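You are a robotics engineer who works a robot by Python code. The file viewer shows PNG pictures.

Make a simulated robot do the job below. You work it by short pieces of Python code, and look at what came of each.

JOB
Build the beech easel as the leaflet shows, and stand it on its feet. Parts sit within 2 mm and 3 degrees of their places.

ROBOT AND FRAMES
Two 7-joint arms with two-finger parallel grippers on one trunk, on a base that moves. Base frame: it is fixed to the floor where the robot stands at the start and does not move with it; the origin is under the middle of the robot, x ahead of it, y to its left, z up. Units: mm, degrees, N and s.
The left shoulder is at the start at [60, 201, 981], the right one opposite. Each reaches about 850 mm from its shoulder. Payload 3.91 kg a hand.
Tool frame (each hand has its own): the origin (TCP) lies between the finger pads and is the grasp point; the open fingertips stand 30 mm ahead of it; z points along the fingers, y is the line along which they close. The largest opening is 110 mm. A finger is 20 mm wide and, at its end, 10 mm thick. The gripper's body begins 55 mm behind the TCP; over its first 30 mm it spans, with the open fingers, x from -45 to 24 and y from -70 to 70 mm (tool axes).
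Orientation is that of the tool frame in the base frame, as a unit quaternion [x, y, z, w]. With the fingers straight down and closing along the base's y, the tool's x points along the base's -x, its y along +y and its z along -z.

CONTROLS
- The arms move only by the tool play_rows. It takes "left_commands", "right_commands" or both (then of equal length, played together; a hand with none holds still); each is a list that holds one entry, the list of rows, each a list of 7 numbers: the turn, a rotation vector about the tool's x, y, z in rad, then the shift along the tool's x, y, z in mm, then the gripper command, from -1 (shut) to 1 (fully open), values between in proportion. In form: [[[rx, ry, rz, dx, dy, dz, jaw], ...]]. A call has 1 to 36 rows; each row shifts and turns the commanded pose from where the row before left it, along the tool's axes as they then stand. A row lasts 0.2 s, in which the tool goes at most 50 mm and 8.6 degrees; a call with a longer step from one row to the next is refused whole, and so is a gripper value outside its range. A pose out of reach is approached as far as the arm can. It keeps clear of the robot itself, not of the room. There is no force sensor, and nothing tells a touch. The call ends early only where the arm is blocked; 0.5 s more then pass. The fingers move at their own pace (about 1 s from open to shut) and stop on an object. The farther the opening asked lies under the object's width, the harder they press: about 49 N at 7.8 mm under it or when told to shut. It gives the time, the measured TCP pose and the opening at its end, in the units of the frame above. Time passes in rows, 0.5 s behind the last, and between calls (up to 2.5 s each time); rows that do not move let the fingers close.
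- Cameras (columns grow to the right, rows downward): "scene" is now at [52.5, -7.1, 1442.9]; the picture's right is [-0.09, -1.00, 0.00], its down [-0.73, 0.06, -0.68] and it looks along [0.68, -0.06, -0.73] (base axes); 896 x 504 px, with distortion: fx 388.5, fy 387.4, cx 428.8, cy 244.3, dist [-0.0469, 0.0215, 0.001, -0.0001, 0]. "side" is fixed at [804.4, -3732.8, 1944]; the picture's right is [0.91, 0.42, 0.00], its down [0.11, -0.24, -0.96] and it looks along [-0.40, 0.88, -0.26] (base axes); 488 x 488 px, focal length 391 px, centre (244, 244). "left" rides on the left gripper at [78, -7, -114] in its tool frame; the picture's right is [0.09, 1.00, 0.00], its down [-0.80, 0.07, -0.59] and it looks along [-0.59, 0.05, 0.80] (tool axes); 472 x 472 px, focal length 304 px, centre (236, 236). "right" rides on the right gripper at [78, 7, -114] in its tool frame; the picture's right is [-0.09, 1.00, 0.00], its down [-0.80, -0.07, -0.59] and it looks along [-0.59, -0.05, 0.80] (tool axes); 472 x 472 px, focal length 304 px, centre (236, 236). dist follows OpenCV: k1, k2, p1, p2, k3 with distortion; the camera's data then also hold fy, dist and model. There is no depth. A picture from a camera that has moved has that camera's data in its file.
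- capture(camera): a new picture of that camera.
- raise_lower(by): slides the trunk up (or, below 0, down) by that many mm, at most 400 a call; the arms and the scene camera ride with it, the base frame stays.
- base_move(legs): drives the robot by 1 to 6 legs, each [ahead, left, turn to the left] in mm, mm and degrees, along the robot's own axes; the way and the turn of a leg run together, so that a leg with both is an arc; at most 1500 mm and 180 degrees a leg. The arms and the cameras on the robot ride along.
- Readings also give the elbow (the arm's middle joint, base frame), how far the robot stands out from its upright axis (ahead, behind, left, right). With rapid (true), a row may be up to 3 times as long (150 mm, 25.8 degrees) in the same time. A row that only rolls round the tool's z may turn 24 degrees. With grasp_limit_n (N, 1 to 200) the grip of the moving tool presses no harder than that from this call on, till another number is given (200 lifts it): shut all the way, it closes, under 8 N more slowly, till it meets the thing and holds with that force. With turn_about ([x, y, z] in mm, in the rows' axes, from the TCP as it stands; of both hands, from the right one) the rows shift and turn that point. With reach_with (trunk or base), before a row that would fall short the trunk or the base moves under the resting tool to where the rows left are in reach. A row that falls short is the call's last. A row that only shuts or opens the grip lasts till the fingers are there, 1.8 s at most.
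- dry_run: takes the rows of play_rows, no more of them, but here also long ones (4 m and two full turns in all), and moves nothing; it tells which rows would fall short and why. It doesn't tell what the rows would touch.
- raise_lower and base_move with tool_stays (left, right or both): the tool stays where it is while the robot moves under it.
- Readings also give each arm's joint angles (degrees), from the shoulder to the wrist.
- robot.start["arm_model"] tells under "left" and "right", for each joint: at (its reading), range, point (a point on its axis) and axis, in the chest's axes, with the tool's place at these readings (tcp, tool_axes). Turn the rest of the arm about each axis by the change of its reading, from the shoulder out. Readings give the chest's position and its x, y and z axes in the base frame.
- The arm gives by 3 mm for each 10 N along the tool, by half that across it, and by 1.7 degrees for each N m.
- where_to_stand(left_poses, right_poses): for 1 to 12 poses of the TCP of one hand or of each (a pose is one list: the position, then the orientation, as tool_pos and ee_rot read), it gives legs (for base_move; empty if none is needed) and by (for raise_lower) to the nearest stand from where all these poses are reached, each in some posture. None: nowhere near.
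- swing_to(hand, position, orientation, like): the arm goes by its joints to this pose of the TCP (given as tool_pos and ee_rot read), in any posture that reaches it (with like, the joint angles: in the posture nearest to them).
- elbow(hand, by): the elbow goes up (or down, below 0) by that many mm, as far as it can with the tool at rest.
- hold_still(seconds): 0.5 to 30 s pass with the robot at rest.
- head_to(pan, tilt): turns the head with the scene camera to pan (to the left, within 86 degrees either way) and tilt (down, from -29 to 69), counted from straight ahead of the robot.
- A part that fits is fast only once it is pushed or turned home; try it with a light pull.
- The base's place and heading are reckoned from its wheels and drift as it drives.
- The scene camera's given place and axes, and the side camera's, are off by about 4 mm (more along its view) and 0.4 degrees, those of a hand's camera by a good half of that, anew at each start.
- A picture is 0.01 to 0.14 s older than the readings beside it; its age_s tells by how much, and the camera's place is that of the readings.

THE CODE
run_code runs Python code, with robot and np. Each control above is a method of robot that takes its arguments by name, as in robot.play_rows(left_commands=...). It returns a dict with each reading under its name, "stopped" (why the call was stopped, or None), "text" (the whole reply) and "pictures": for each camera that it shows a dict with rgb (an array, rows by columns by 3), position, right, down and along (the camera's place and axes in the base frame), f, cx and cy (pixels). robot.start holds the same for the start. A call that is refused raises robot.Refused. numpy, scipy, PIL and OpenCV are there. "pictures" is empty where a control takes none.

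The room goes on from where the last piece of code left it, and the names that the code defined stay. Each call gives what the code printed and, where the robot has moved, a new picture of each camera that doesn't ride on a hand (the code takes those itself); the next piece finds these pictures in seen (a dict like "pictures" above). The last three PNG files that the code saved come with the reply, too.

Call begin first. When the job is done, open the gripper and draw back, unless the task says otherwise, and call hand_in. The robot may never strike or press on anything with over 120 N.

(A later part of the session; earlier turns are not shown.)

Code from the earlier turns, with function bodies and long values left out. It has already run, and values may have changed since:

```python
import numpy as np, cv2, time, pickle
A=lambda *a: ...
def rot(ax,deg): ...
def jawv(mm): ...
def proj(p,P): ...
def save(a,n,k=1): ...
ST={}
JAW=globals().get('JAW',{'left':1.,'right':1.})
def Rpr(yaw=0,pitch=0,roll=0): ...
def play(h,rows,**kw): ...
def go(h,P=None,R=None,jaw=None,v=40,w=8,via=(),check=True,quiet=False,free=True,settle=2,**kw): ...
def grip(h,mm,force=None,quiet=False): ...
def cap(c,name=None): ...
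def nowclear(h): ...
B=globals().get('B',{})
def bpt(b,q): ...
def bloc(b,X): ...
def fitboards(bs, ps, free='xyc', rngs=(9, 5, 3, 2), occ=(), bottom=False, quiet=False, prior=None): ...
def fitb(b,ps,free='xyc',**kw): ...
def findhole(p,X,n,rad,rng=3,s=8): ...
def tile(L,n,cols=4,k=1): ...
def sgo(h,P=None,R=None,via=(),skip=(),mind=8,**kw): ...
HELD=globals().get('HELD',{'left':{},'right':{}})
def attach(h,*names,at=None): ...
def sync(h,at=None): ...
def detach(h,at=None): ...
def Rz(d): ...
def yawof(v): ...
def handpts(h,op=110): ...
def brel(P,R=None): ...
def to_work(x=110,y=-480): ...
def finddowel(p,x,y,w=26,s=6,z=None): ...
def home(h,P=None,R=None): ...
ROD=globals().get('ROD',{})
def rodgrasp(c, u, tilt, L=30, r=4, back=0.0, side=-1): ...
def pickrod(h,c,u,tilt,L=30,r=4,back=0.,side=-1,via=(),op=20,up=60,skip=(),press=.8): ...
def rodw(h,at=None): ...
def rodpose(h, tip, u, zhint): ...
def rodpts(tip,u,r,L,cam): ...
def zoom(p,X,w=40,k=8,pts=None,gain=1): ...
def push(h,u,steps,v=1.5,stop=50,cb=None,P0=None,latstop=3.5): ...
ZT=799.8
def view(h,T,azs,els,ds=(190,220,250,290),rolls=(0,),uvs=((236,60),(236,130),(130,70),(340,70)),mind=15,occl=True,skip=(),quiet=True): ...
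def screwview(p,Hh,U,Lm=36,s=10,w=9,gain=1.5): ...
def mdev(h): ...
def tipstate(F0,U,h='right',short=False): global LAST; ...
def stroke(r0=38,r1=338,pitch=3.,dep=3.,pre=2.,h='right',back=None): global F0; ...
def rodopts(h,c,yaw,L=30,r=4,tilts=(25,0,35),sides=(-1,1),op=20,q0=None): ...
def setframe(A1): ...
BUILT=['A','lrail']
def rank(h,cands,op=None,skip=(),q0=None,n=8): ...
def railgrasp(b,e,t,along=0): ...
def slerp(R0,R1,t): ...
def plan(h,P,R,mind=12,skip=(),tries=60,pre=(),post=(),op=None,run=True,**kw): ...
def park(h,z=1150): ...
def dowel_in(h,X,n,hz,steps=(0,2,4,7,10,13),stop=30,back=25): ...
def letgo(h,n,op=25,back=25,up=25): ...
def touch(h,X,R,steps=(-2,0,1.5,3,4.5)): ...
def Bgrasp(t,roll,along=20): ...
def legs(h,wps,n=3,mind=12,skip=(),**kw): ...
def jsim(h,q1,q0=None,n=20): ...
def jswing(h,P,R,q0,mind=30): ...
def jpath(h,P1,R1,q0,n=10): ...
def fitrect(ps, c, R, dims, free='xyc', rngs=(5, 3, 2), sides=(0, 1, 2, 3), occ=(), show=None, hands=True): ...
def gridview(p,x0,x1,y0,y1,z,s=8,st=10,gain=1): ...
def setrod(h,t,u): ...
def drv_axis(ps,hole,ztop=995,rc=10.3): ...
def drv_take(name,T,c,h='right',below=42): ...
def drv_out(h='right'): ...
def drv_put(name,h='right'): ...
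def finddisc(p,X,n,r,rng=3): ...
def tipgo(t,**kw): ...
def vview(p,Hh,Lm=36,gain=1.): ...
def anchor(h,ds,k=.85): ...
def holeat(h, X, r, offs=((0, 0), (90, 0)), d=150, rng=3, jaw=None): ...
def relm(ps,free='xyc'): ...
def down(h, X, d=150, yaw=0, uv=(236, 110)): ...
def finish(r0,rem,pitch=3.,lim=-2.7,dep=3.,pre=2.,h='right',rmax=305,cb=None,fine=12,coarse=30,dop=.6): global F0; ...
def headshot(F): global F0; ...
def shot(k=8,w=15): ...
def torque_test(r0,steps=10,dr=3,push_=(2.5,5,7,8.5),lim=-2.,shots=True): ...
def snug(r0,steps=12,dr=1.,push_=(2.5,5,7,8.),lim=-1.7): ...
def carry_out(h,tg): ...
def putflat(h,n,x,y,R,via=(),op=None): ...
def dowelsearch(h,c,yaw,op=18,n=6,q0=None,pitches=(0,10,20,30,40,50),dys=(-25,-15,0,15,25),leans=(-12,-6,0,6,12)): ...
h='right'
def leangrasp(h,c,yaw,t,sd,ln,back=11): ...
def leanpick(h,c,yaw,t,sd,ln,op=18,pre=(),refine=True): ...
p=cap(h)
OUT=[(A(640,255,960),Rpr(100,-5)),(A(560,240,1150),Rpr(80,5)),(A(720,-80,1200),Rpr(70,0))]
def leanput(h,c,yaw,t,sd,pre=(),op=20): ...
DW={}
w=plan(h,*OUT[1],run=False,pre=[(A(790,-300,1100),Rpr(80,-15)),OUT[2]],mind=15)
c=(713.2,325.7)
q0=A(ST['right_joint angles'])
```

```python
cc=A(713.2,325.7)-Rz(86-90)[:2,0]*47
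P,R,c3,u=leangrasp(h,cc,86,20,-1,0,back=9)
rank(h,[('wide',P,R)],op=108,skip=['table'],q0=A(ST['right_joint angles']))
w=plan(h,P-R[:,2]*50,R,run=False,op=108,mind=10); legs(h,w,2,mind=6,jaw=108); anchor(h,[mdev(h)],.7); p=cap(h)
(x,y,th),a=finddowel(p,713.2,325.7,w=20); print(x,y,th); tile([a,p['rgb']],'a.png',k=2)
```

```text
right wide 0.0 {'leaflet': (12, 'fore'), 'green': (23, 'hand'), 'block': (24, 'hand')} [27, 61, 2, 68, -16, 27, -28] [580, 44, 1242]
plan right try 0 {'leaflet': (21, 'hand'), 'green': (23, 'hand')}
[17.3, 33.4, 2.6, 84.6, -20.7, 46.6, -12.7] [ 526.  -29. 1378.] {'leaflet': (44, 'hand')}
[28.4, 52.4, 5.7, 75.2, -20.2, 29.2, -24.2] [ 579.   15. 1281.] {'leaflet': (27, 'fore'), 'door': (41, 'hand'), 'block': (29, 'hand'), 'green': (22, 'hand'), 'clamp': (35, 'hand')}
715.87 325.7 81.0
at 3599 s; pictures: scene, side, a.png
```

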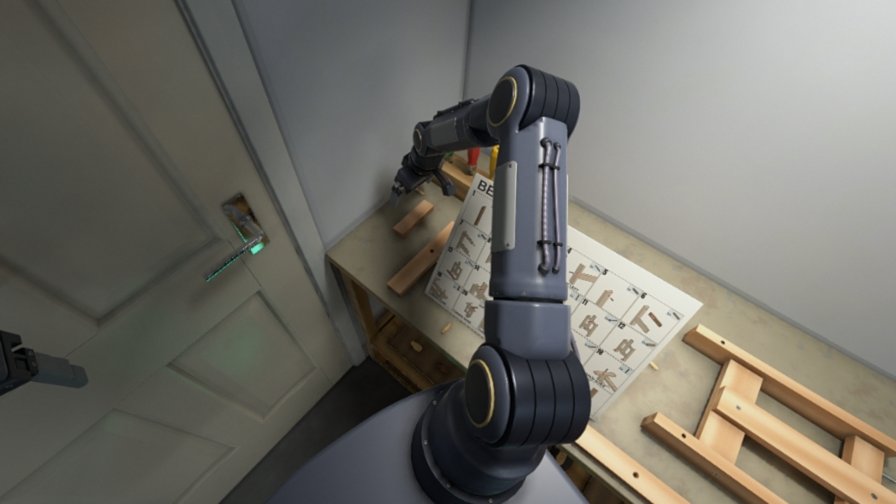

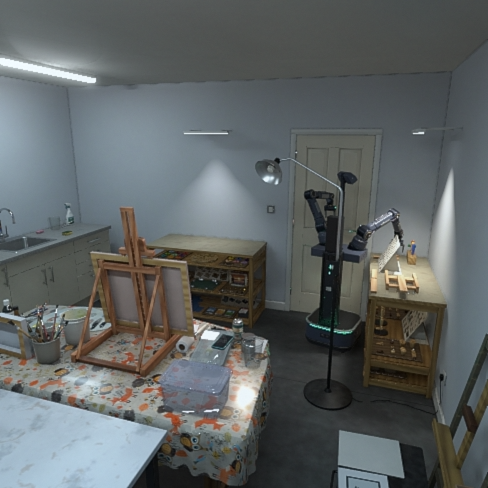

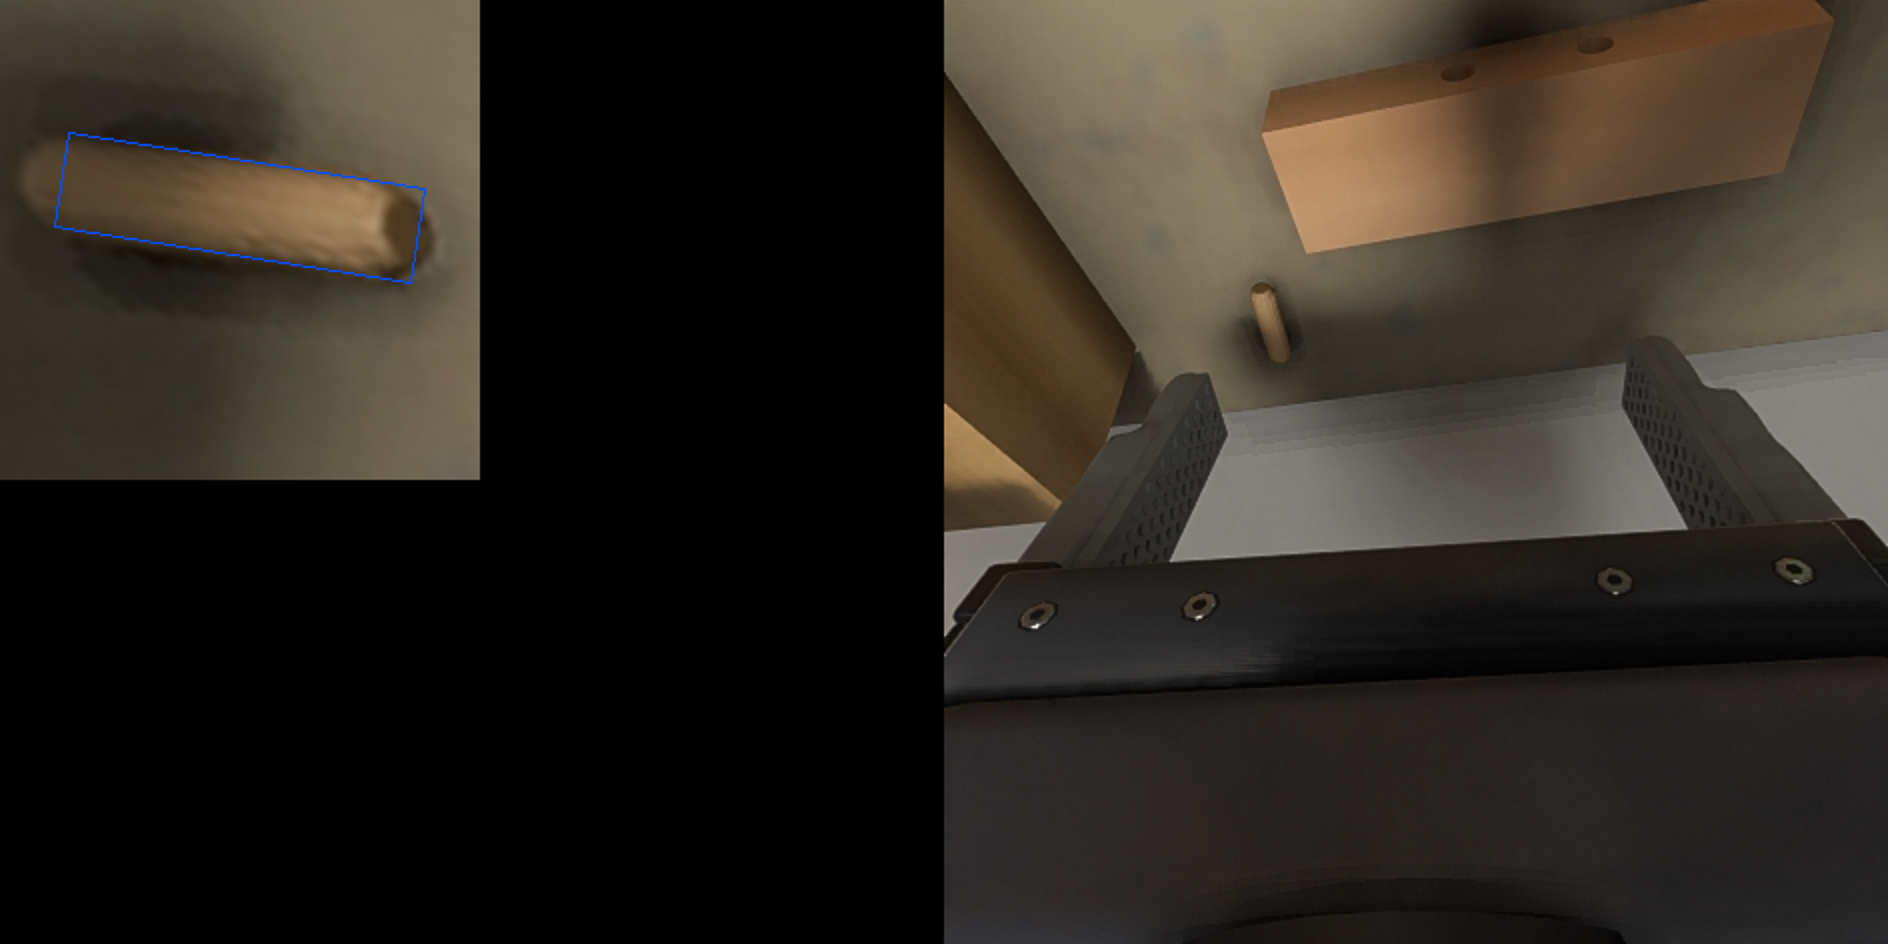

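```python
cc=A(716,326.5)-Rz(83-90)[:2,0]*45; cc[1]-=2
P,R,c3,u=leangrasp(h,cc,83,16,-1,0,back=8)
sgo(h,P-R[:,2]*10+[0,0,1],R,v=10,mind=8,quiet=True,skip=['table']); print(nowclear(h)); go(h,P+[0,0,.3],R,v=2,free=False)
play(h,[[0,0,0,0,0,0,jawv(o)] for o in np.arange(104,12,-4.)]); JAW[h]=jawv(14); p1=cap(h); grip(h,0)
go(h,P-R[:,2]*50+[0,0,8],R,v=12,quiet=True); print('held',ST[h+'_opening']); p=cap(h); tile([p1['rgb'],p['rgb']],'a.png',k=2)
```

```text
{'leaflet': (25, 'fore'), 'table': (10, 'hand'), 'door': (16, 'hand'), 'block': (20, 'hand'), 'red': (52, 'hand'), 'green': (19, 'hand'), 'clamp': (33, 'hand')}
right at [670.9 323.6 831.1] err [ 0.3 -0.8 -0.6] rot [ 0.2 -0.   0.1] open 108.1 elb [ 576.   49. 1239.] 
right opening 6.1 dev [-0.1 -0.6 -0.7] [-0.  -0.5 -0.1]
held 6.1
at 3611 s; pictures: scene, side, a.png
```

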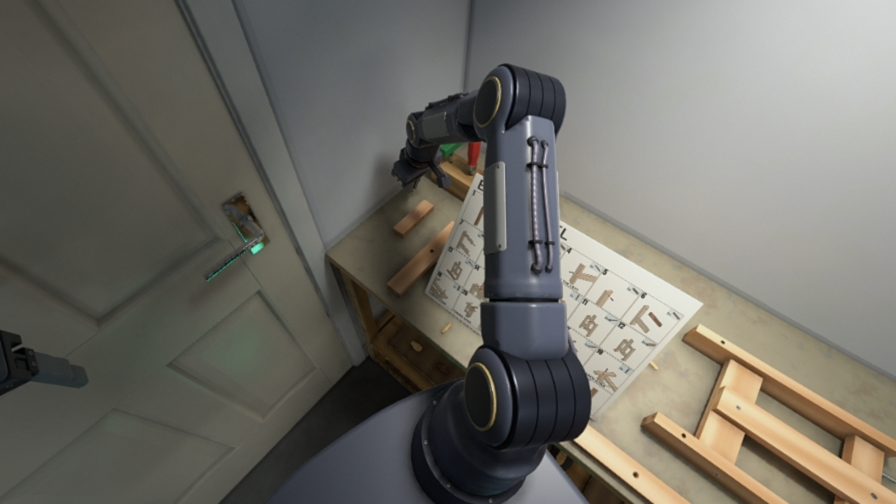

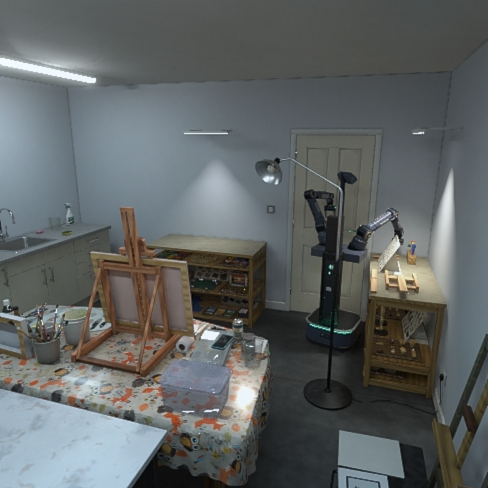

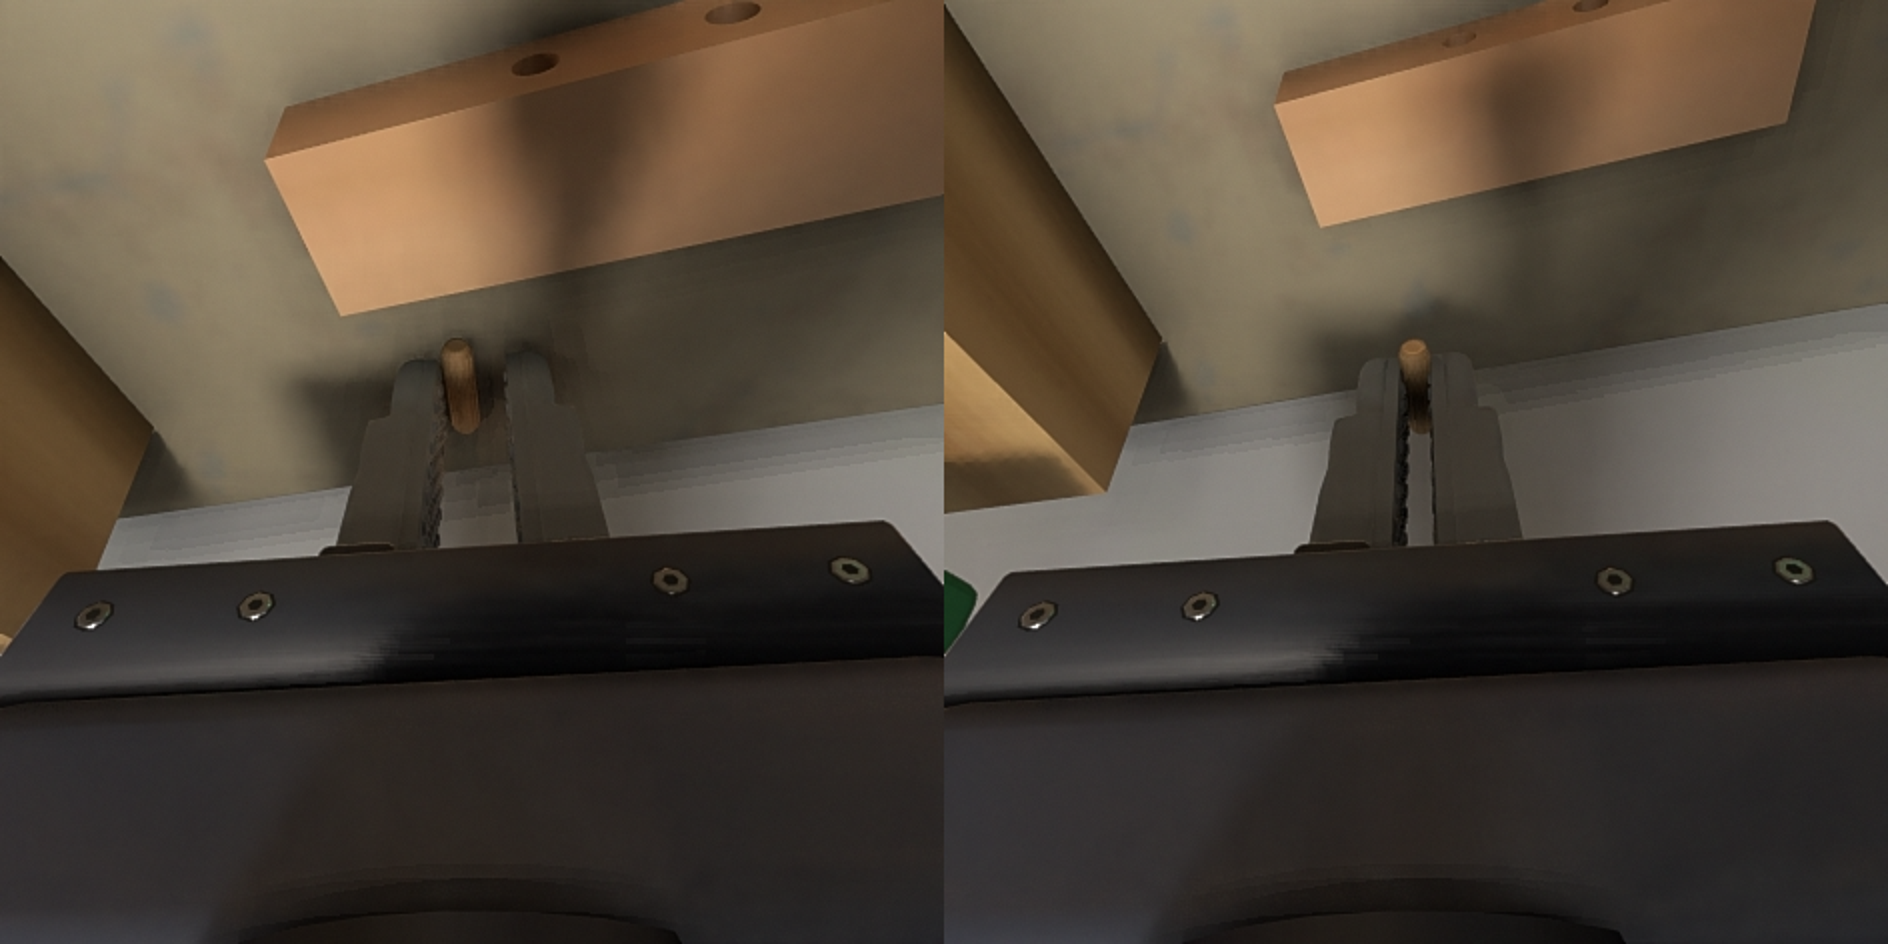

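```python
DW['D1']=leanput(h,(742,-326),90,16,-1,pre=[(A(610,270,960),Rpr(85,10)),OUT[1],OUT[2],(A(770,-300,1120),Rpr(85,0))])
w=plan(h,*OUT[1],run=False,pre=[(A(770,-300,1120),Rpr(85,0)),OUT[2]],mind=15); legs(h,w,1,mind=8)
b=B['clamp']; yw=yawof(b['R'][:,0]); R=Rpr(yw,0); P=bpt(b,[0,0,0]); P[2]=ZT+33
rank(h,[('c',P,R),('c2',P,Rpr(yw+180,0))],op=46,skip=['table','clamp'],q0=A(ST['right_joint angles']))
```

```text
plan right try 0 {'leaflet': (24, 'hand')}
[17.2, 39.5, -0.1, 84.9, -21.2, 42.3, -14.8] [ 530.   -1. 1355.] {'leaflet': (24, 'hand')}
[4.4, 21.2, 0.1, 81.0, -20.0, 71.9, -4.6] [ 481.  -77. 1424.] {}
[29.7, -3.2, -22.0, 85.7, -13.4, 81.2, -46.6] [ 434. -207. 1454.] {}
[56.3, 10.9, -45.3, 81.4, 11.5, 71.0, -111.1] [ 504. -170. 1422.] {}
[84.2, 35.3, -30.0, 89.2, 44.9, 57.3, -149.9] [ 610. -216. 1324.] {'A': (44, 'hand')}
right at [ 741.8 -330.6  832.3] err [-0.2 -2.   0.6] rot [-0.1 -0.1  0. ] open 6.1 elb [ 634. -230. 1280.] 
lies at 742.5 -320.67 90.0
plan right try 0 {}
[60.4, 9.9, -40.0, 81.5, 9.9, 70.9, -110.0] [ 501. -175. 1430.] {}
[33.1, -3.3, -18.5, 85.9, -13.6, 81.1, -46.2] [ 434. -207. 1451.] {}
[6.3, 21.6, 2.9, 80.5, -21.4, 72.5, -3.6] [ 482.  -75. 1423.] {}
right c 0.0 {'door': (29, 'hand'), 'f2': (45, 'hand'), 'leaflet': (46, 'fore')} [19, 60, -5, 69, -21, 46, 67] [549, 69, 1256]
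right c2 0.0 {'door': (29, 'hand'), 'green': (29, 'hand'), 'leaflet': (40, 'fore')} [23, 60, 3, 69, -30, 47, -108] [565, 56, 1250]
at 3634 s; pictures: scene, side, b.png
```

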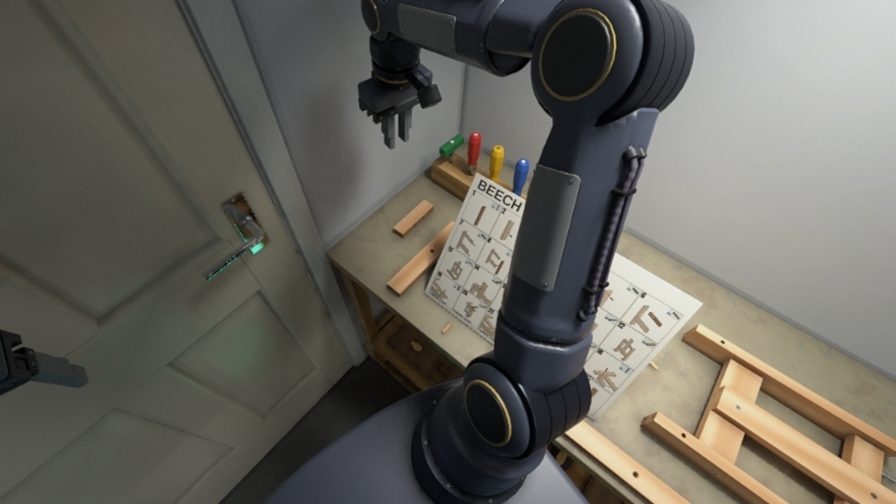

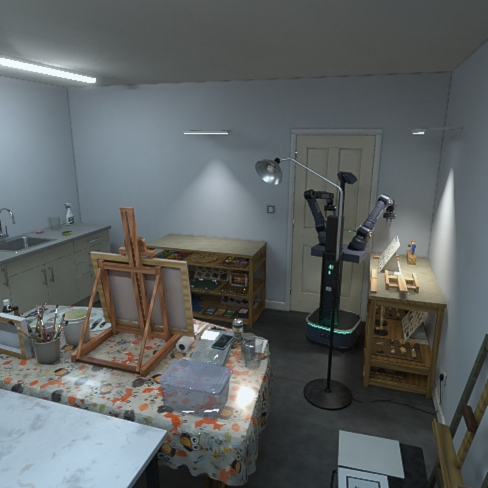

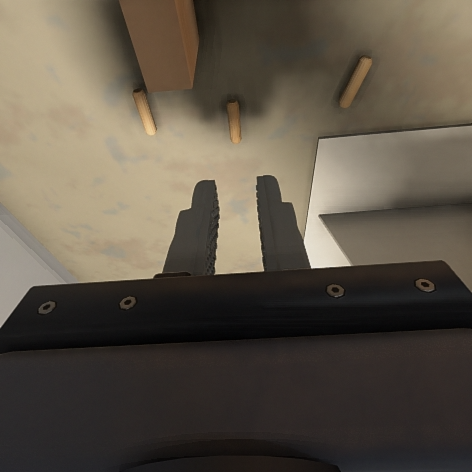

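```python
w=plan(h,P+[0,0,60],R,run=False,op=46); legs(h,w,2,jaw=46,mind=8); anchor(h,[mdev(h)],.6); p=cap(h); B['clamp']=b=fitb(b,[p],'xyc',rngs=(4,2)); P[:2]=b['c'][:2]; R=Rpr(yawof(b['R'][:,0]),0)
sgo(h,P,R,v=10,mind=2,quiet=True,skip=['table']); grip(h,0); attach(h,'clamp'); go(h,P+[0,0,60],R,v=15); sync(h)
w=plan(h,*brel([400,-240,1270],Rpr(0,25)),run=False,pre=[(A(560,255,1000),Rpr(30,5)),(A(530,230,1150),Rpr(60,10))],mind=15); legs(h,w,1,mind=8)
home(h,*brel([400,-240,1270],Rpr(0,25))); to_work(110,-400); sync(h)
rank(h,[('put',A(440,-180,ZT+33),Rpr(90,0))],op=46,skip=['table'])
```

```text
plan right try 0 {'door': (27, 'hand')}
[7.4, 35.0, -7.2, 81.4, -18.6, 57.8, 30.7] [ 500.   -6. 1381.] {'door': (37, 'hand')}
[10.7, 53.6, -15.5, 71.5, -8.6, 49.4, 60.2] [ 515.   63. 1304.] {'door': (29, 'hand')}
fit xyc [ 0.45 -1.7  -0.03] n 79 inl 0.99 c [631.3 274.  808.8] d [120.  32.  18.] ax [1.    0.016 0.   ]
right opening 31.3 dev [0.9 0.3 1.3] [ 0.1 -0.3 -0.3]
right at [631.1 274.9 894.2] err [-0.2  0.9  1.4] rot [ 0.1 -0.4 -0.3] open 31.3 elb [ 517.   65. 1307.] 
plan right try 0 {}
[-1.5, 35.3, -14.3, 89.5, -19.3, 49.7, 46.6] [ 471.    6. 1391.] {'door': (41, 'hand')}
[-5.9, 16.6, -6.9, 90.0, -22.5, 64.9, 21.2] [ 460.  -99. 1437.] {}
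[-15.4, -8.2, 1.6, 101.0, -26.5, 69.4, 18.3] [ 448. -244. 1441.] {}
right home None [-9.9, -8.0, 6.2, 101.0, -25.7, 68.7, 17.5]
base (array([ 108.7, -400.8]), np.float64(0.04), 1132.1)
register n 200 shift [-1.09  4.06 -1.13] med res 0.23
register n 198 shift [ 0.01 -0.02  0.  ] med res 0.23
right put 0.0 {'rib2': (5, 'hand'), 'ohand': (6, 'fore'), 'leaflet': (13, 'hand')} [-51, 81, 5, 76, -25, 42, -17] [379, -379, 1270]
at 3659 s; pictures: scene, side
```

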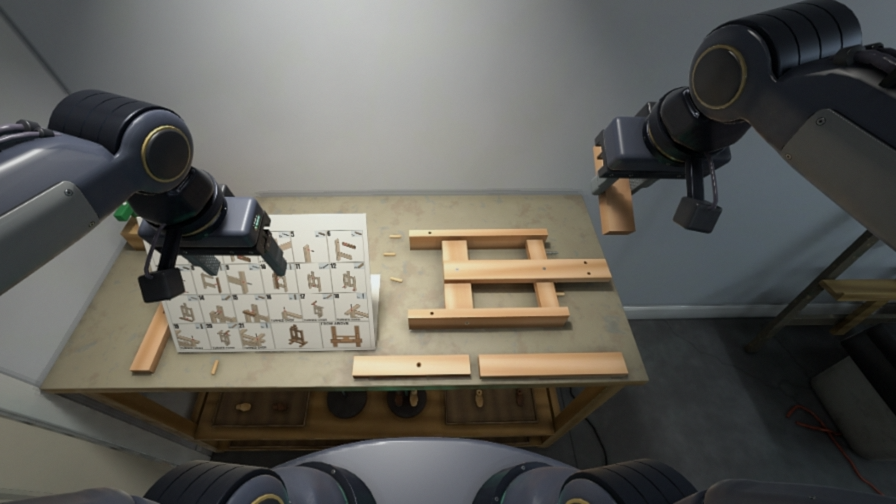

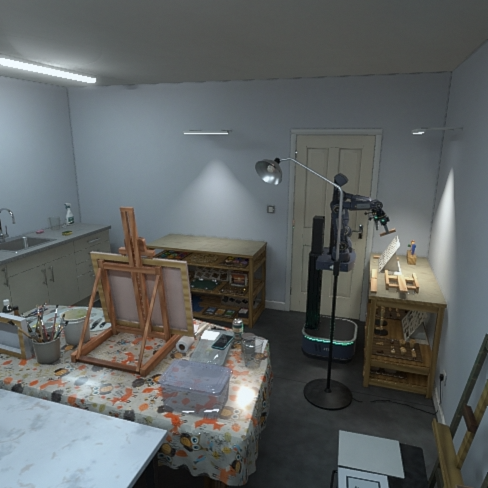

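```python
p=cap('scene'); B['f1']=fitb(B['f1'],[p],'xyc',rngs=(4,2)); B['ledge']=fitb(B['ledge'],[p],'xyc',rngs=(4,2)); fitboards([B[n] for n in BUILT],[p],'xyc',rngs=(4,2))
plan('left',*brel([330,330,1200],Rpr(0,10)))
R=Rpr(90,0); b=HELD[h]['clamp']; P=A(B['f1']['c'][0],-410,ZT+18+9)-R@b['c']
w=plan(h,P+[0,0,70],R,run=False,mind=15); legs(h,w,2); anchor(h,[mdev(h)],.7); p=cap(h); B['f1']=fitb(B['f1'],[p],'xc',rngs=(4,2),occ=[B['clamp']]); P[0]=B['f1']['c'][0]
sgo(h,P+[0,0,5],R,v=15,quiet=True,mind=2); push(h,[0,0,-1],[3,5,6.5,8],stop=4); grip(h,46); detach(h,(P,R)); go(h,P+[0,0,70],R,v=20,quiet=True)
```

```text
fit xyc [ 0.22 -1.48 -0.11] n 71 inl 0.94 c [ 451.5 -377.8  808.8] d [237.6  40.   18. ] ax [0.007 1.    0.   ]
fit xyc [-0.31  1.12 -0.44] n 65 inl 0.91 c [ 446.7 -663.9  808.8] d [300.  45.  18.] ax [-0.008 -1.     0.   ]
fit xyc [ 0.89 -0.14 -0.18] n 454 inl 0.97 c [ 766.5 -541.1  827.5] d [339.4  56.   20. ] ax [-0.004 -1.     0.   ]
plan left try 0 {}
plan right try 0 {}
[-15.0, 9.1, 9.1, 121.3, -27.3, 47.4, -6.3] [ 214. -701. 1449.] {}
[-24.0, 48.4, 10.6, 116.1, -45.4, 36.4, -17.8] [ 396. -583. 1379.] {}
fit xc [-0.49  0.3 ] n 13 inl 1.0 c [ 451.  -377.8  808.8] d [237.6  40.   18. ] ax [0.002 1.    0.   ]
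cmd 3.0 went 2.0 F~3 lat [-0.2  0.2  0. ] rot [-0.1 -0.  -0.3] 31.3
cmd 5.0 went 2.0 F~10 lat [0.  0.3 0. ] rot [-0.  -0.1 -0.2] 31.3
right opening 46.4 dev [ 1.3  0.8 -0.3] [-0.2 -0.  -0.4]
at 3669 s; pictures: scene, side
```

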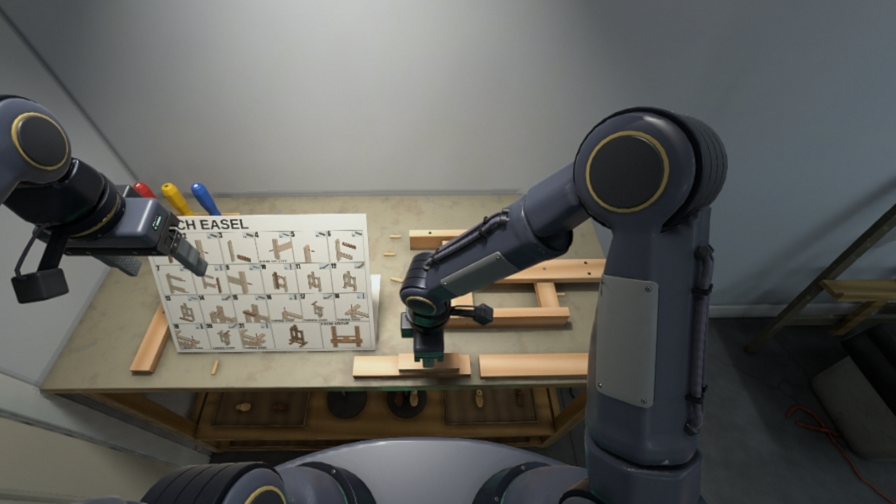

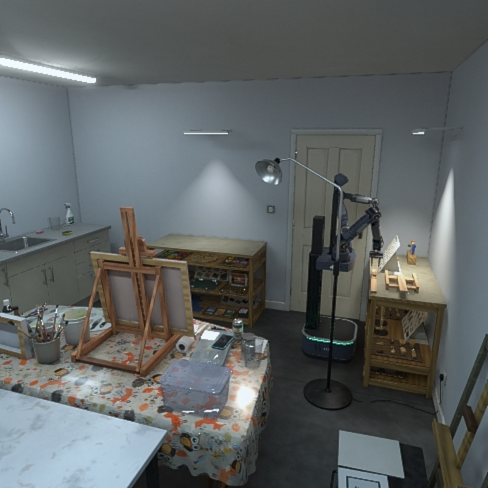

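```python
B['clamp']['c'][2]+=1.5
ps=[]
for T,yaw in ((A(546,-416,856),45),(A(700,-370,830),45),(A(766,-400,856),45)):
    P,R=down(h,T,230,yaw,(236,130)); P=P+[0,0,max(0,935-P[2])]
    try: plan(h,P,R,jaw=60); ps.append(cap(h))
    except RuntimeError as e: print(str(e)[:300])
f=fitboards([B[n] for n in BUILT],ps,'xyc',rngs=(5,3,2)); setframe(f[0])
L=[]
for p in ps:
    for n in ('A','B'):
        X=bpt(B[n],[-124.7,0,0]); X[2]=855.8; uv=proj(p,X)[0]
        if 10<uv[0]<460 and 10<uv[1]<200: Y,r,sc,a=findhole(p,X,[0,0,1],4); print(n,Y.round(2),r,round(sc,2),bloc(B[n],Y).round(2))
    for n,c in (('D8',(665,-341)),('D1',(742,-321)),('D2',(801,-334))):
        uv=proj(p,A(*c,ZT))[0]
        if 30<uv[0]<440 and 30<uv[1]<200: d,a=finddowel(p,*c); print(n,np.round(d,1)); L.append(a)
tile([p['rgb'] for p in ps],'a.png',3); tile(L,'b.png',6)
```

```text
plan right try 0 {'leaflet': (16, 'hand')}
no plan [(51, {'leaflet': (-3, 'hand')}), (294, {'leaflet': (-29, 'fore')}), (290, {'leaflet': (-16, 'fore')}), (274, {'leaflet': (-16, 'fore')}), (282, {'leaflet': (-14, 'fore')})]
no plan [(436, {'leaflet': (-3, 'hand')}), (626, {'leaflet': (0, 'fore'), 'table': (-15, 'fore'), 'A': (-30, 'fore'), 'mast': (-38, 'fore'), 'lrail': (-52, 'fore')}), (495, {'leaflet': (-2, 'hand'), 'A': (-22, 'fore'), 'mast': (-10, 'fore'), 'lrail': (-4, 'fore')}), (458, {'leaflet': (-5, 'fore'), '
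fit xyc [ 0.52  0.61 -0.13] n 139 inl 0.94 c [ 766.2 -540.4  827.5] d [339.4  56.   20. ] ax [-0.003 -1.     0.   ]
B [ 547.37 -417.88  855.8 ] 3.8000000000000003 0.07 [-121.82   28.41   -0.15]
Traceback (most recent call last):
  File "code295", line 16, in <module>
    tile([p['rgb'] for p in ps],'a.png',3); tile(L,'b.png',6)
                                            ~~~~^^^^^^^^^^^^^
ValueError: max() iterable argument is empty
at 3671 s; pictures: scene, side, a.png
```

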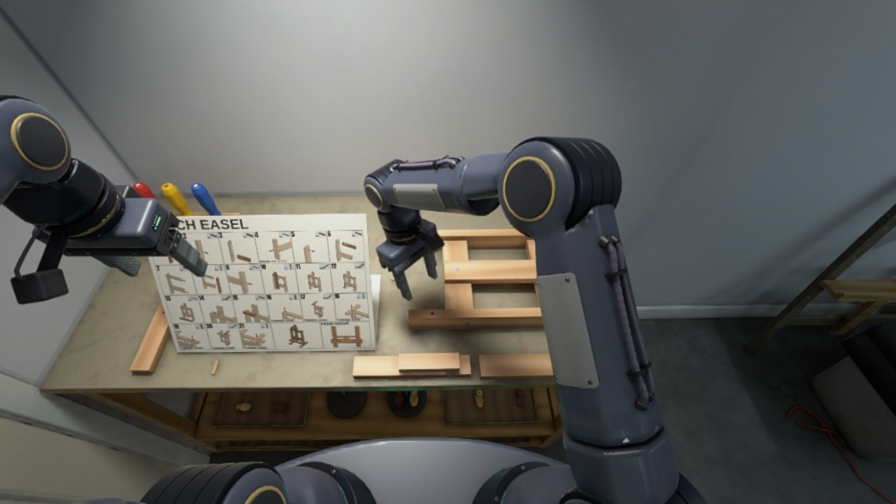

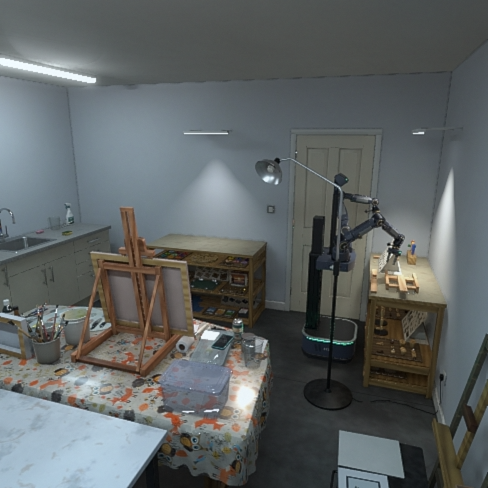

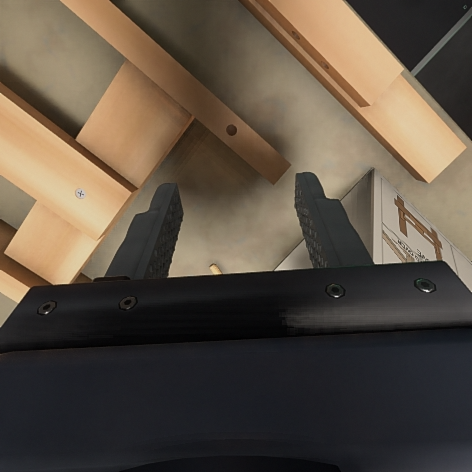

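```python
X=bpt(B['B'],[-124.7,0,0]); X[2]=855.8; Y,r,sc,a=findhole(ps[0],X,[0,0,1],4,rng=7); print(Y,r,sc,bloc(B['B'],Y)); L=[a]
for T in (A(690,-350,810),A(766,-380,830)):
    ps.append(view(h,T,[70,55,85],[60,52,68],ds=(220,250,280),uvs=((236,130),(236,100)),occl=False))
for p in ps[1:]:
    for n in ('A','B'):
        X=bpt(B[n],[-124.7,0,0]); X[2]=855.8; uv=proj(p,X)[0]
        if 10<uv[0]<460 and 10<uv[1]<200: Y,r,sc,a=findhole(p,X,[0,0,1],4,rng=7); print(n,Y.round(2),r,round(sc,2),bloc(B[n],Y).round(2)); L.append(a)
    for n,c in (('D8',(665,-341)),('D1',(742,-321)),('D2',(801,-334))):
        uv=proj(p,A(*c,ZT))[0]
        if 30<uv[0]<440 and 30<uv[1]<200: d,a=finddowel(p,*c); print(n,np.round(d,1)); L.append(a)
tile([p['rgb'] for p in ps],'a.png',3); tile(L,'b.png',6)
```

```text
[ 547.244 -420.129  855.8  ] 3.6 0.30172386520683675 [-119.574   28.41    -0.03 ]
view right d 220 az 70 el 60 roll 0 (236, 100) {'leaflet': (22, 'hand')}
view right d 220 az 70 el 60 roll 0 (236, 100) {}
A [ 767.42 -419.29  855.8 ] 3.6 0.5 [-121.08  -28.3     0.9 ]
D8 [ 666.3 -338.8   72. ]
D1 [ 741.7 -320.    90. ]
D2 [ 785.3 -353.    39. ]
A [ 768.42 -419.04  855.8 ] 3.6 0.5 [-121.33  -28.3     1.9 ]
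D8 [ 668. -339.   72.]
D1 [ 743.5 -319.8   90. ]
D2 [ 800.7 -332.7   93. ]
at 3676 s; pictures: scene, side, a.png, b.png
```

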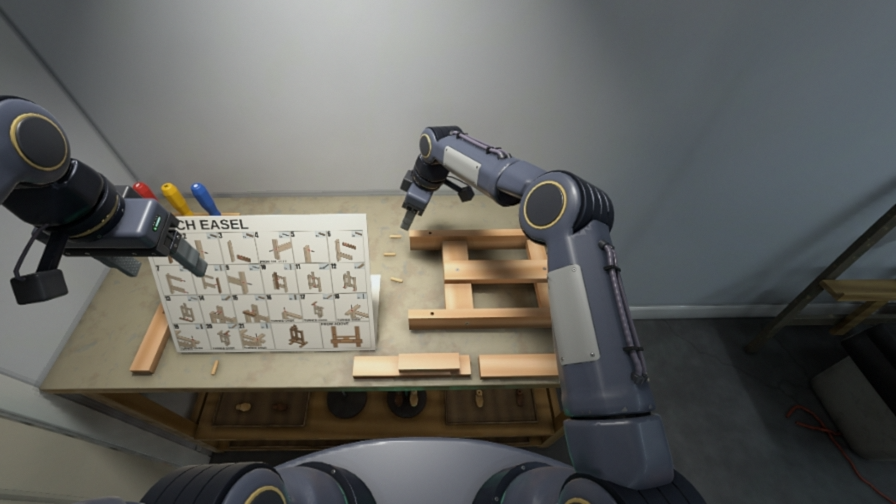

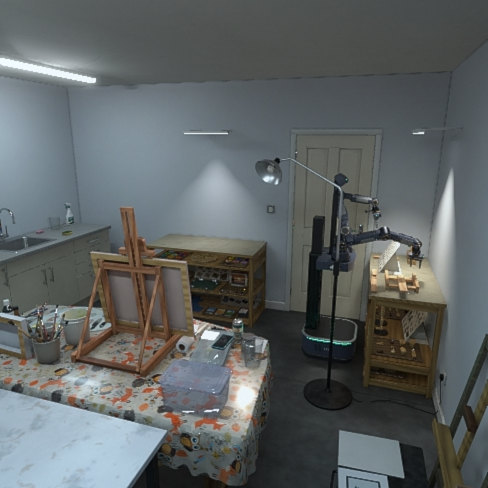

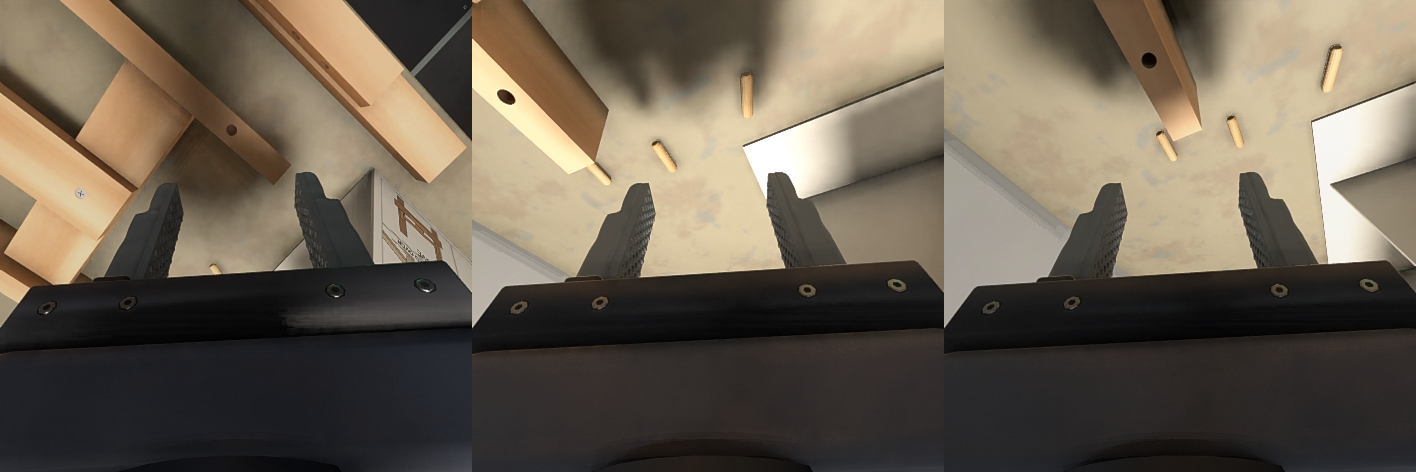

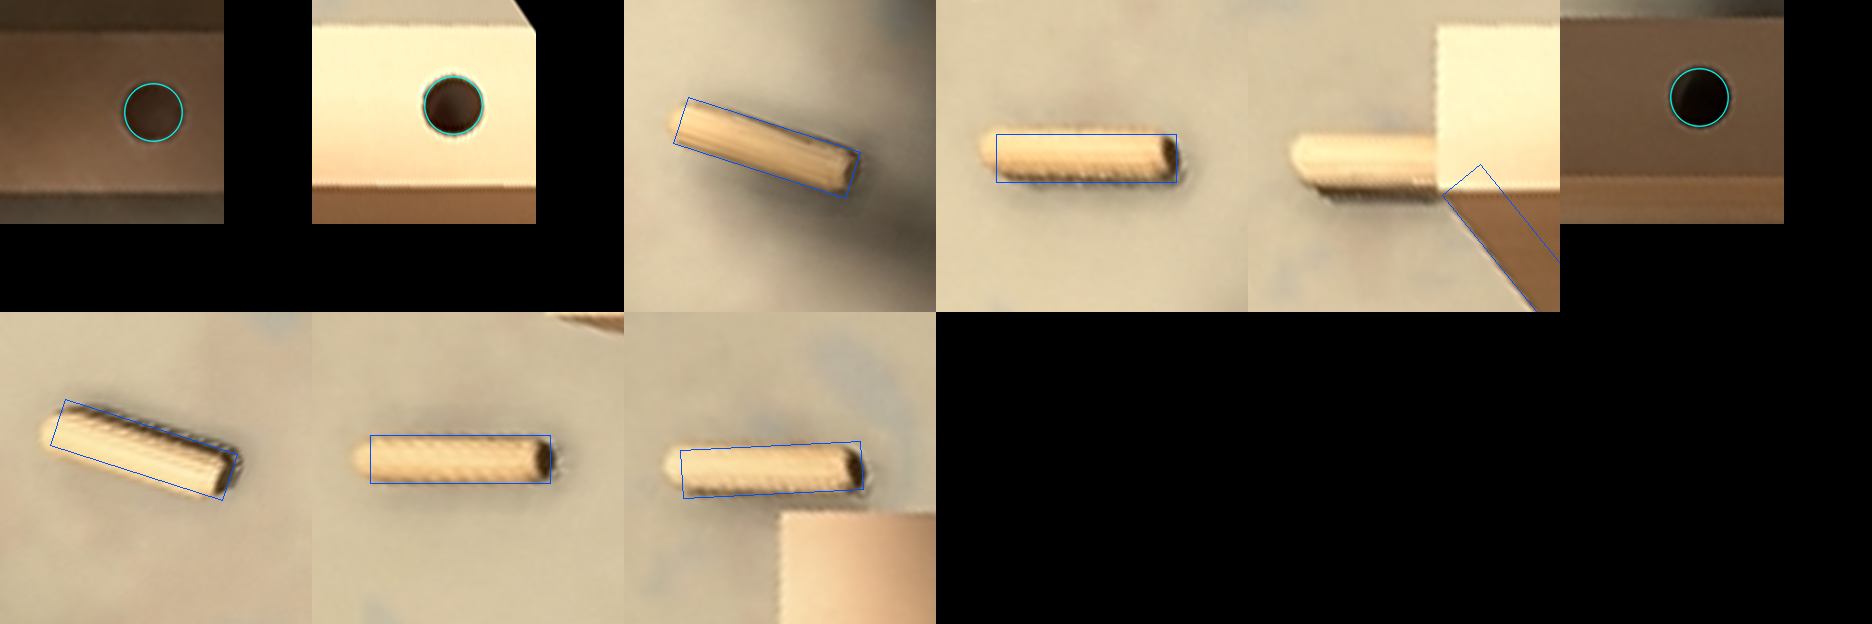

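```python
h='right'; HB=A(547.2,-420.1,855.8); HA=A(767.3,-419.8,855.8)
u=Rz(72)@A(1,0,0); c=A(666.5,-338.6,ZT+4); P,R,rod=rodgrasp(c,u,25); ROD[h]=rod
rank(h,[('pick',P,R)],op=20,skip=['table'],q0=A(ST['right_joint angles']))
rank(h,[((y,X[0]),*rodpose(h,X-[0,0,8],[0,0,-1],Rz(y)@A(1,0,0))) for X in (HB,HA) for y in (50,70,85,100)],op=8,q0=[20,60,10,90,45,45,40])
for n,cc,yw in (('D1',(742.5,-320),90),('D2',(800.7,-332.7),93)): rank(h,[((n,t),*rodgrasp(A(*cc,ZT+4),Rz(yw)@A(1,0,0),t)[:2]) for t in (25,)],op=20,skip=['table'],q0=A(ST['right_joint angles']))
```

```text
right pick 0.0 {'mast': (25, 'hand'), 'B': (28, 'hand'), 'leaflet': (40, 'hand')} [-10, 73, 7, 77, -11, 23, -53] [482, -588, 1245]
right (50, np.float64(547.2)) 0.0 {'B': (4, 'hand'), 'clamp': (27, 'hand'), 'lrail': (29, 'hand')} [41, 73, 32, 126, -33, -35, 117] [403, -836, 1150]
right (70, np.float64(547.2)) 0.0 {'B': (4, 'hand'), 'lrail': (30, 'hand'), 'clamp': (31, 'hand')} [15, 61, 3, 115, 96, 43, -3] [447, -733, 1258]
right (85, np.float64(547.2)) 0.0 {'B': (4, 'hand'), 'mast': (24, 'hand'), 'lrail': (28, 'hand')} [14, 62, 2, 104, 68, 47, 18] [451, -727, 1255]
right (100, np.float64(547.2)) 0.0 {'B': (4, 'hand'), 'mast': (8, 'hand'), 'lrail': (27, 'hand')} [11, 65, 1, 92, 49, 57, 30] [463, -708, 1245]
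right (50, np.float64(767.3)) 0.0 {'A': (4, 'hand'), 'mast': (8, 'hand'), 'lrail': (27, 'hand')} [6, 71, 3, 81, 105, 34, 19] [480, -673, 1226]
right (70, np.float64(767.3)) 0.0 {'A': (4, 'hand'), 'mast': (8, 'hand'), 'lrail': (27, 'hand')} [8, 76, 2, 63, 65, 48, 49] [487, -676, 1194]
right (85, np.float64(767.3)) 0.0 {'A': (4, 'hand'), 'mast': (11, 'hand'), 'lrail': (27, 'hand')} [8, 84, 1, 41, 49, 67, 60] [496, -660, 1149]
right (100, np.float64(767.3)) 34.8 {'A': (4, 'hand'), 'lrail': (29, 'hand'), 'mast': (34, 'hand')} [8, 94, 4, 14, 35, 91, 68] [498, -639, 1094]
right ('D1', 25) 0.0 {'A': (8, 'hand'), 'mast': (41, 'hand'), 'lrail': (43, 'hand')} [-11, 88, 7, 38, -3, 53, -78] [497, -550, 1164]
right ('D2', 25) 217.7 {'A': (2, 'hand'), 'lrail': (50, 'hand'), 'mast': (72, 'fore')} [-14, 112, 24, 2, -17, 89, -88] [471, -490, 1041]
at 3676 s; pictures: none, as the robot has not moved
```

```python
def getdowel(h,c,yaw,tilt=28,pre=()):
    u=Rz(yaw)@A(1,0,0); P,R,rod=rodgrasp(A(c[0],c[1],ZT+4),u,tilt)
    w=plan(h,P+[0,0,45],R,run=False,op=20,pre=list(pre),mind=10); legs(h,w,1,mind=6,jaw=20); anchor(h,[mdev(h)],.7); p=cap(h)
    (x,y,th),a=finddowel(p,c[0],c[1],w=22); print('dowel',x,y,th); assert np.hypot(x-c[0],y-c[1])<4 and abs((th-yaw+90)%180-90)<8
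    c3=A(x,y,ZT+4)+u*.6; pickrod(h,c3,u,tilt,up=45); p=cap(h); t,u=rodw(h,p[h+'_pose'])
    return zoom(p,t-u*15,40,6,pts=rodpts(t,u,4,30,p),gain=1.4)
def aimdowel(h,X,hzyaw,pre=(),n=A(0,0,1),hz=None):
    hz=Rz(hzyaw)@A(1,0,0) if hz is None else hz; Pi,Ri=rodpose(h,X,-n,hz); Pv=Pi+n*10-hz*52
    w=plan(h,Pv,Ri,run=False,pre=list(pre),post=[(Pv+n*40,Ri)],mind=10); legs(h,w,1,mind=5); anchor(h,[mdev(h),mdev(h)],.7); go(h,Pv,Ri,quiet=True); Xs=[]
    for i in range(2):
        p=cap(h); Y,r,sc,a=findhole(p,X,n,3.8,rng=4); Xs.append(Y); print('hole',Y.round(2),r,round(sc,2))
    return np.mean(Xs,0),hz,a
a1=getdowel(h,(666.5,-338.6),72)
XB,hz,a2=aimdowel(h,HB,85,pre=[(A(640,-470,1000),Rpr(80,40)@Rz(90))])
tile([a1,a2],'a.png')
```

```text
plan right try 0 {'A': (29, 'hand')}
[-3.4, 67.6, 18.2, 81.5, -27.4, 25.0, -41.6] [ 474. -634. 1260.] {'leaflet': (31, 'hand')}
dowel 666.17 -340.6 72.0
pick dev [-0.2 -0.3  1.7] width 6.1 6.1
plan right try 0 {'B': (23, 'hand')}
[11.1, 45.4, 19.3, 91.9, 9.7, 38.0, 2.5] [ 399. -729. 1340.] {}
[27.9, 50.1, 16.0, 108.2, 45.3, 42.4, 37.1] [ 390. -794. 1295.] {}
[29.9, 56.5, 15.7, 106.2, 45.7, 39.9, 32.4] [ 403. -801. 1261.] {'mast': (41, 'hand'), 'lrail': (40, 'hand'), 'B': (22, 'hand')}
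hole [ 547.58 -419.85  855.8 ] 3.1999999999999997 0.44
hole [ 547.58 -419.85  855.8 ] 3.1999999999999997 0.44
at 3689 s; pictures: scene, side, a.png
```

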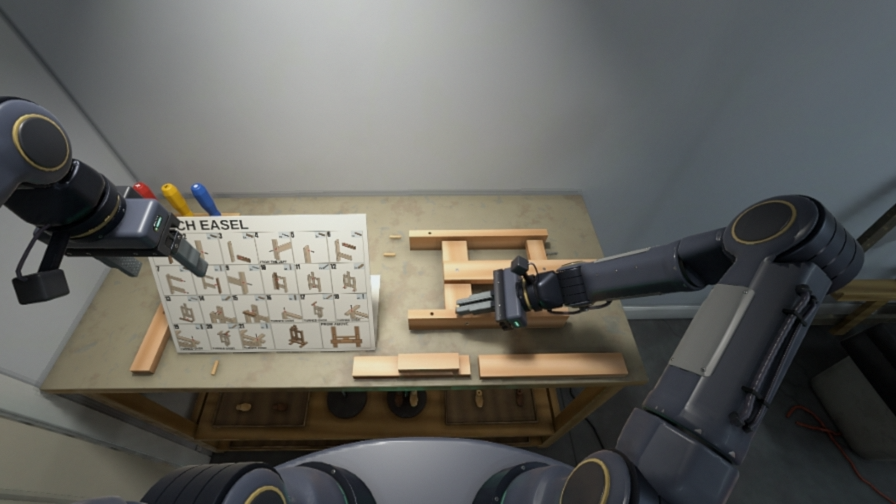

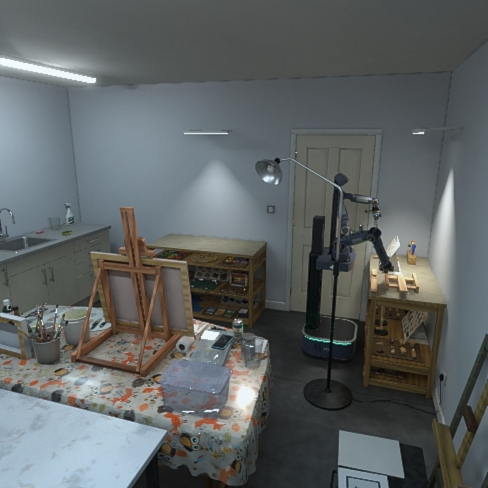

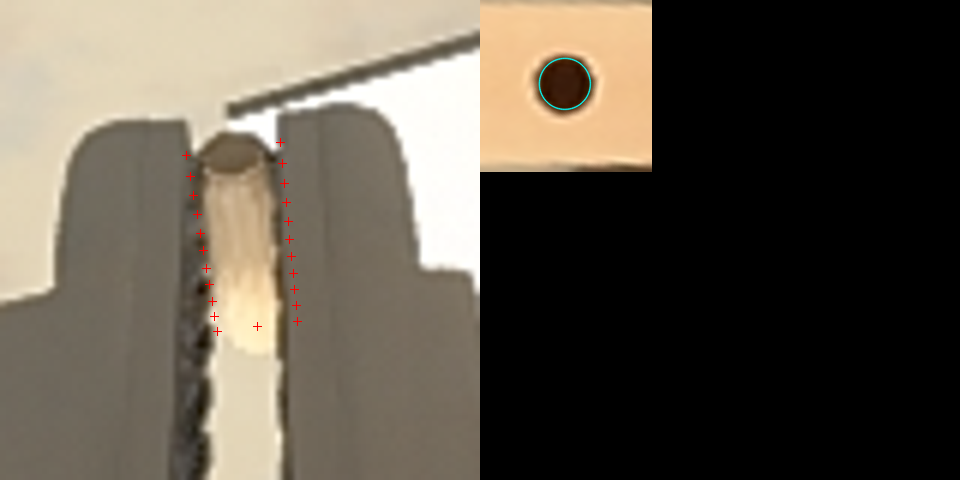

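```python
went,Pi,Ri=dowel_in(h,XB,[0,0,1],hz,steps=(0,2,4,7,10,12),stop=28)
print(nowclear(h))
```

```text
cmd 0.0 went 0.3 F~-2 lat [-0.6  0.2  0. ] rot [-0.1  0.   0.1] 6.1
cmd 2.0 went 1.5 F~4 lat [-0.3  1.2  0. ] rot [0.1 0.1 0. ] 6.1
cmd 4.0 went 2.7 F~8 lat [-0.6 -0.2  0. ] rot [0.3 0.1 0.1] 6.1
cmd 7.0 went 4.5 F~15 lat [-0.4  0.   0. ] rot [0.5 0.  0.1] 6.1
cmd 10.0 went 5.5 F~28 lat [0.3 1.  0. ] rot [ 0.7 -0.1  0.2] 6.1
went 5.5 dev [0.2 1.1 1.1] [-0.   0.   0.1]
{'table': (64, 'hand'), 'mast': (27, 'hand'), 'lrail': (35, 'hand'), 'f1': (56, 'hand'), 'B': (8, 'hand'), 'ledge': (55, 'hand'), 'clamp': (53, 'hand')}
at 3697 s; pictures: scene, side
```

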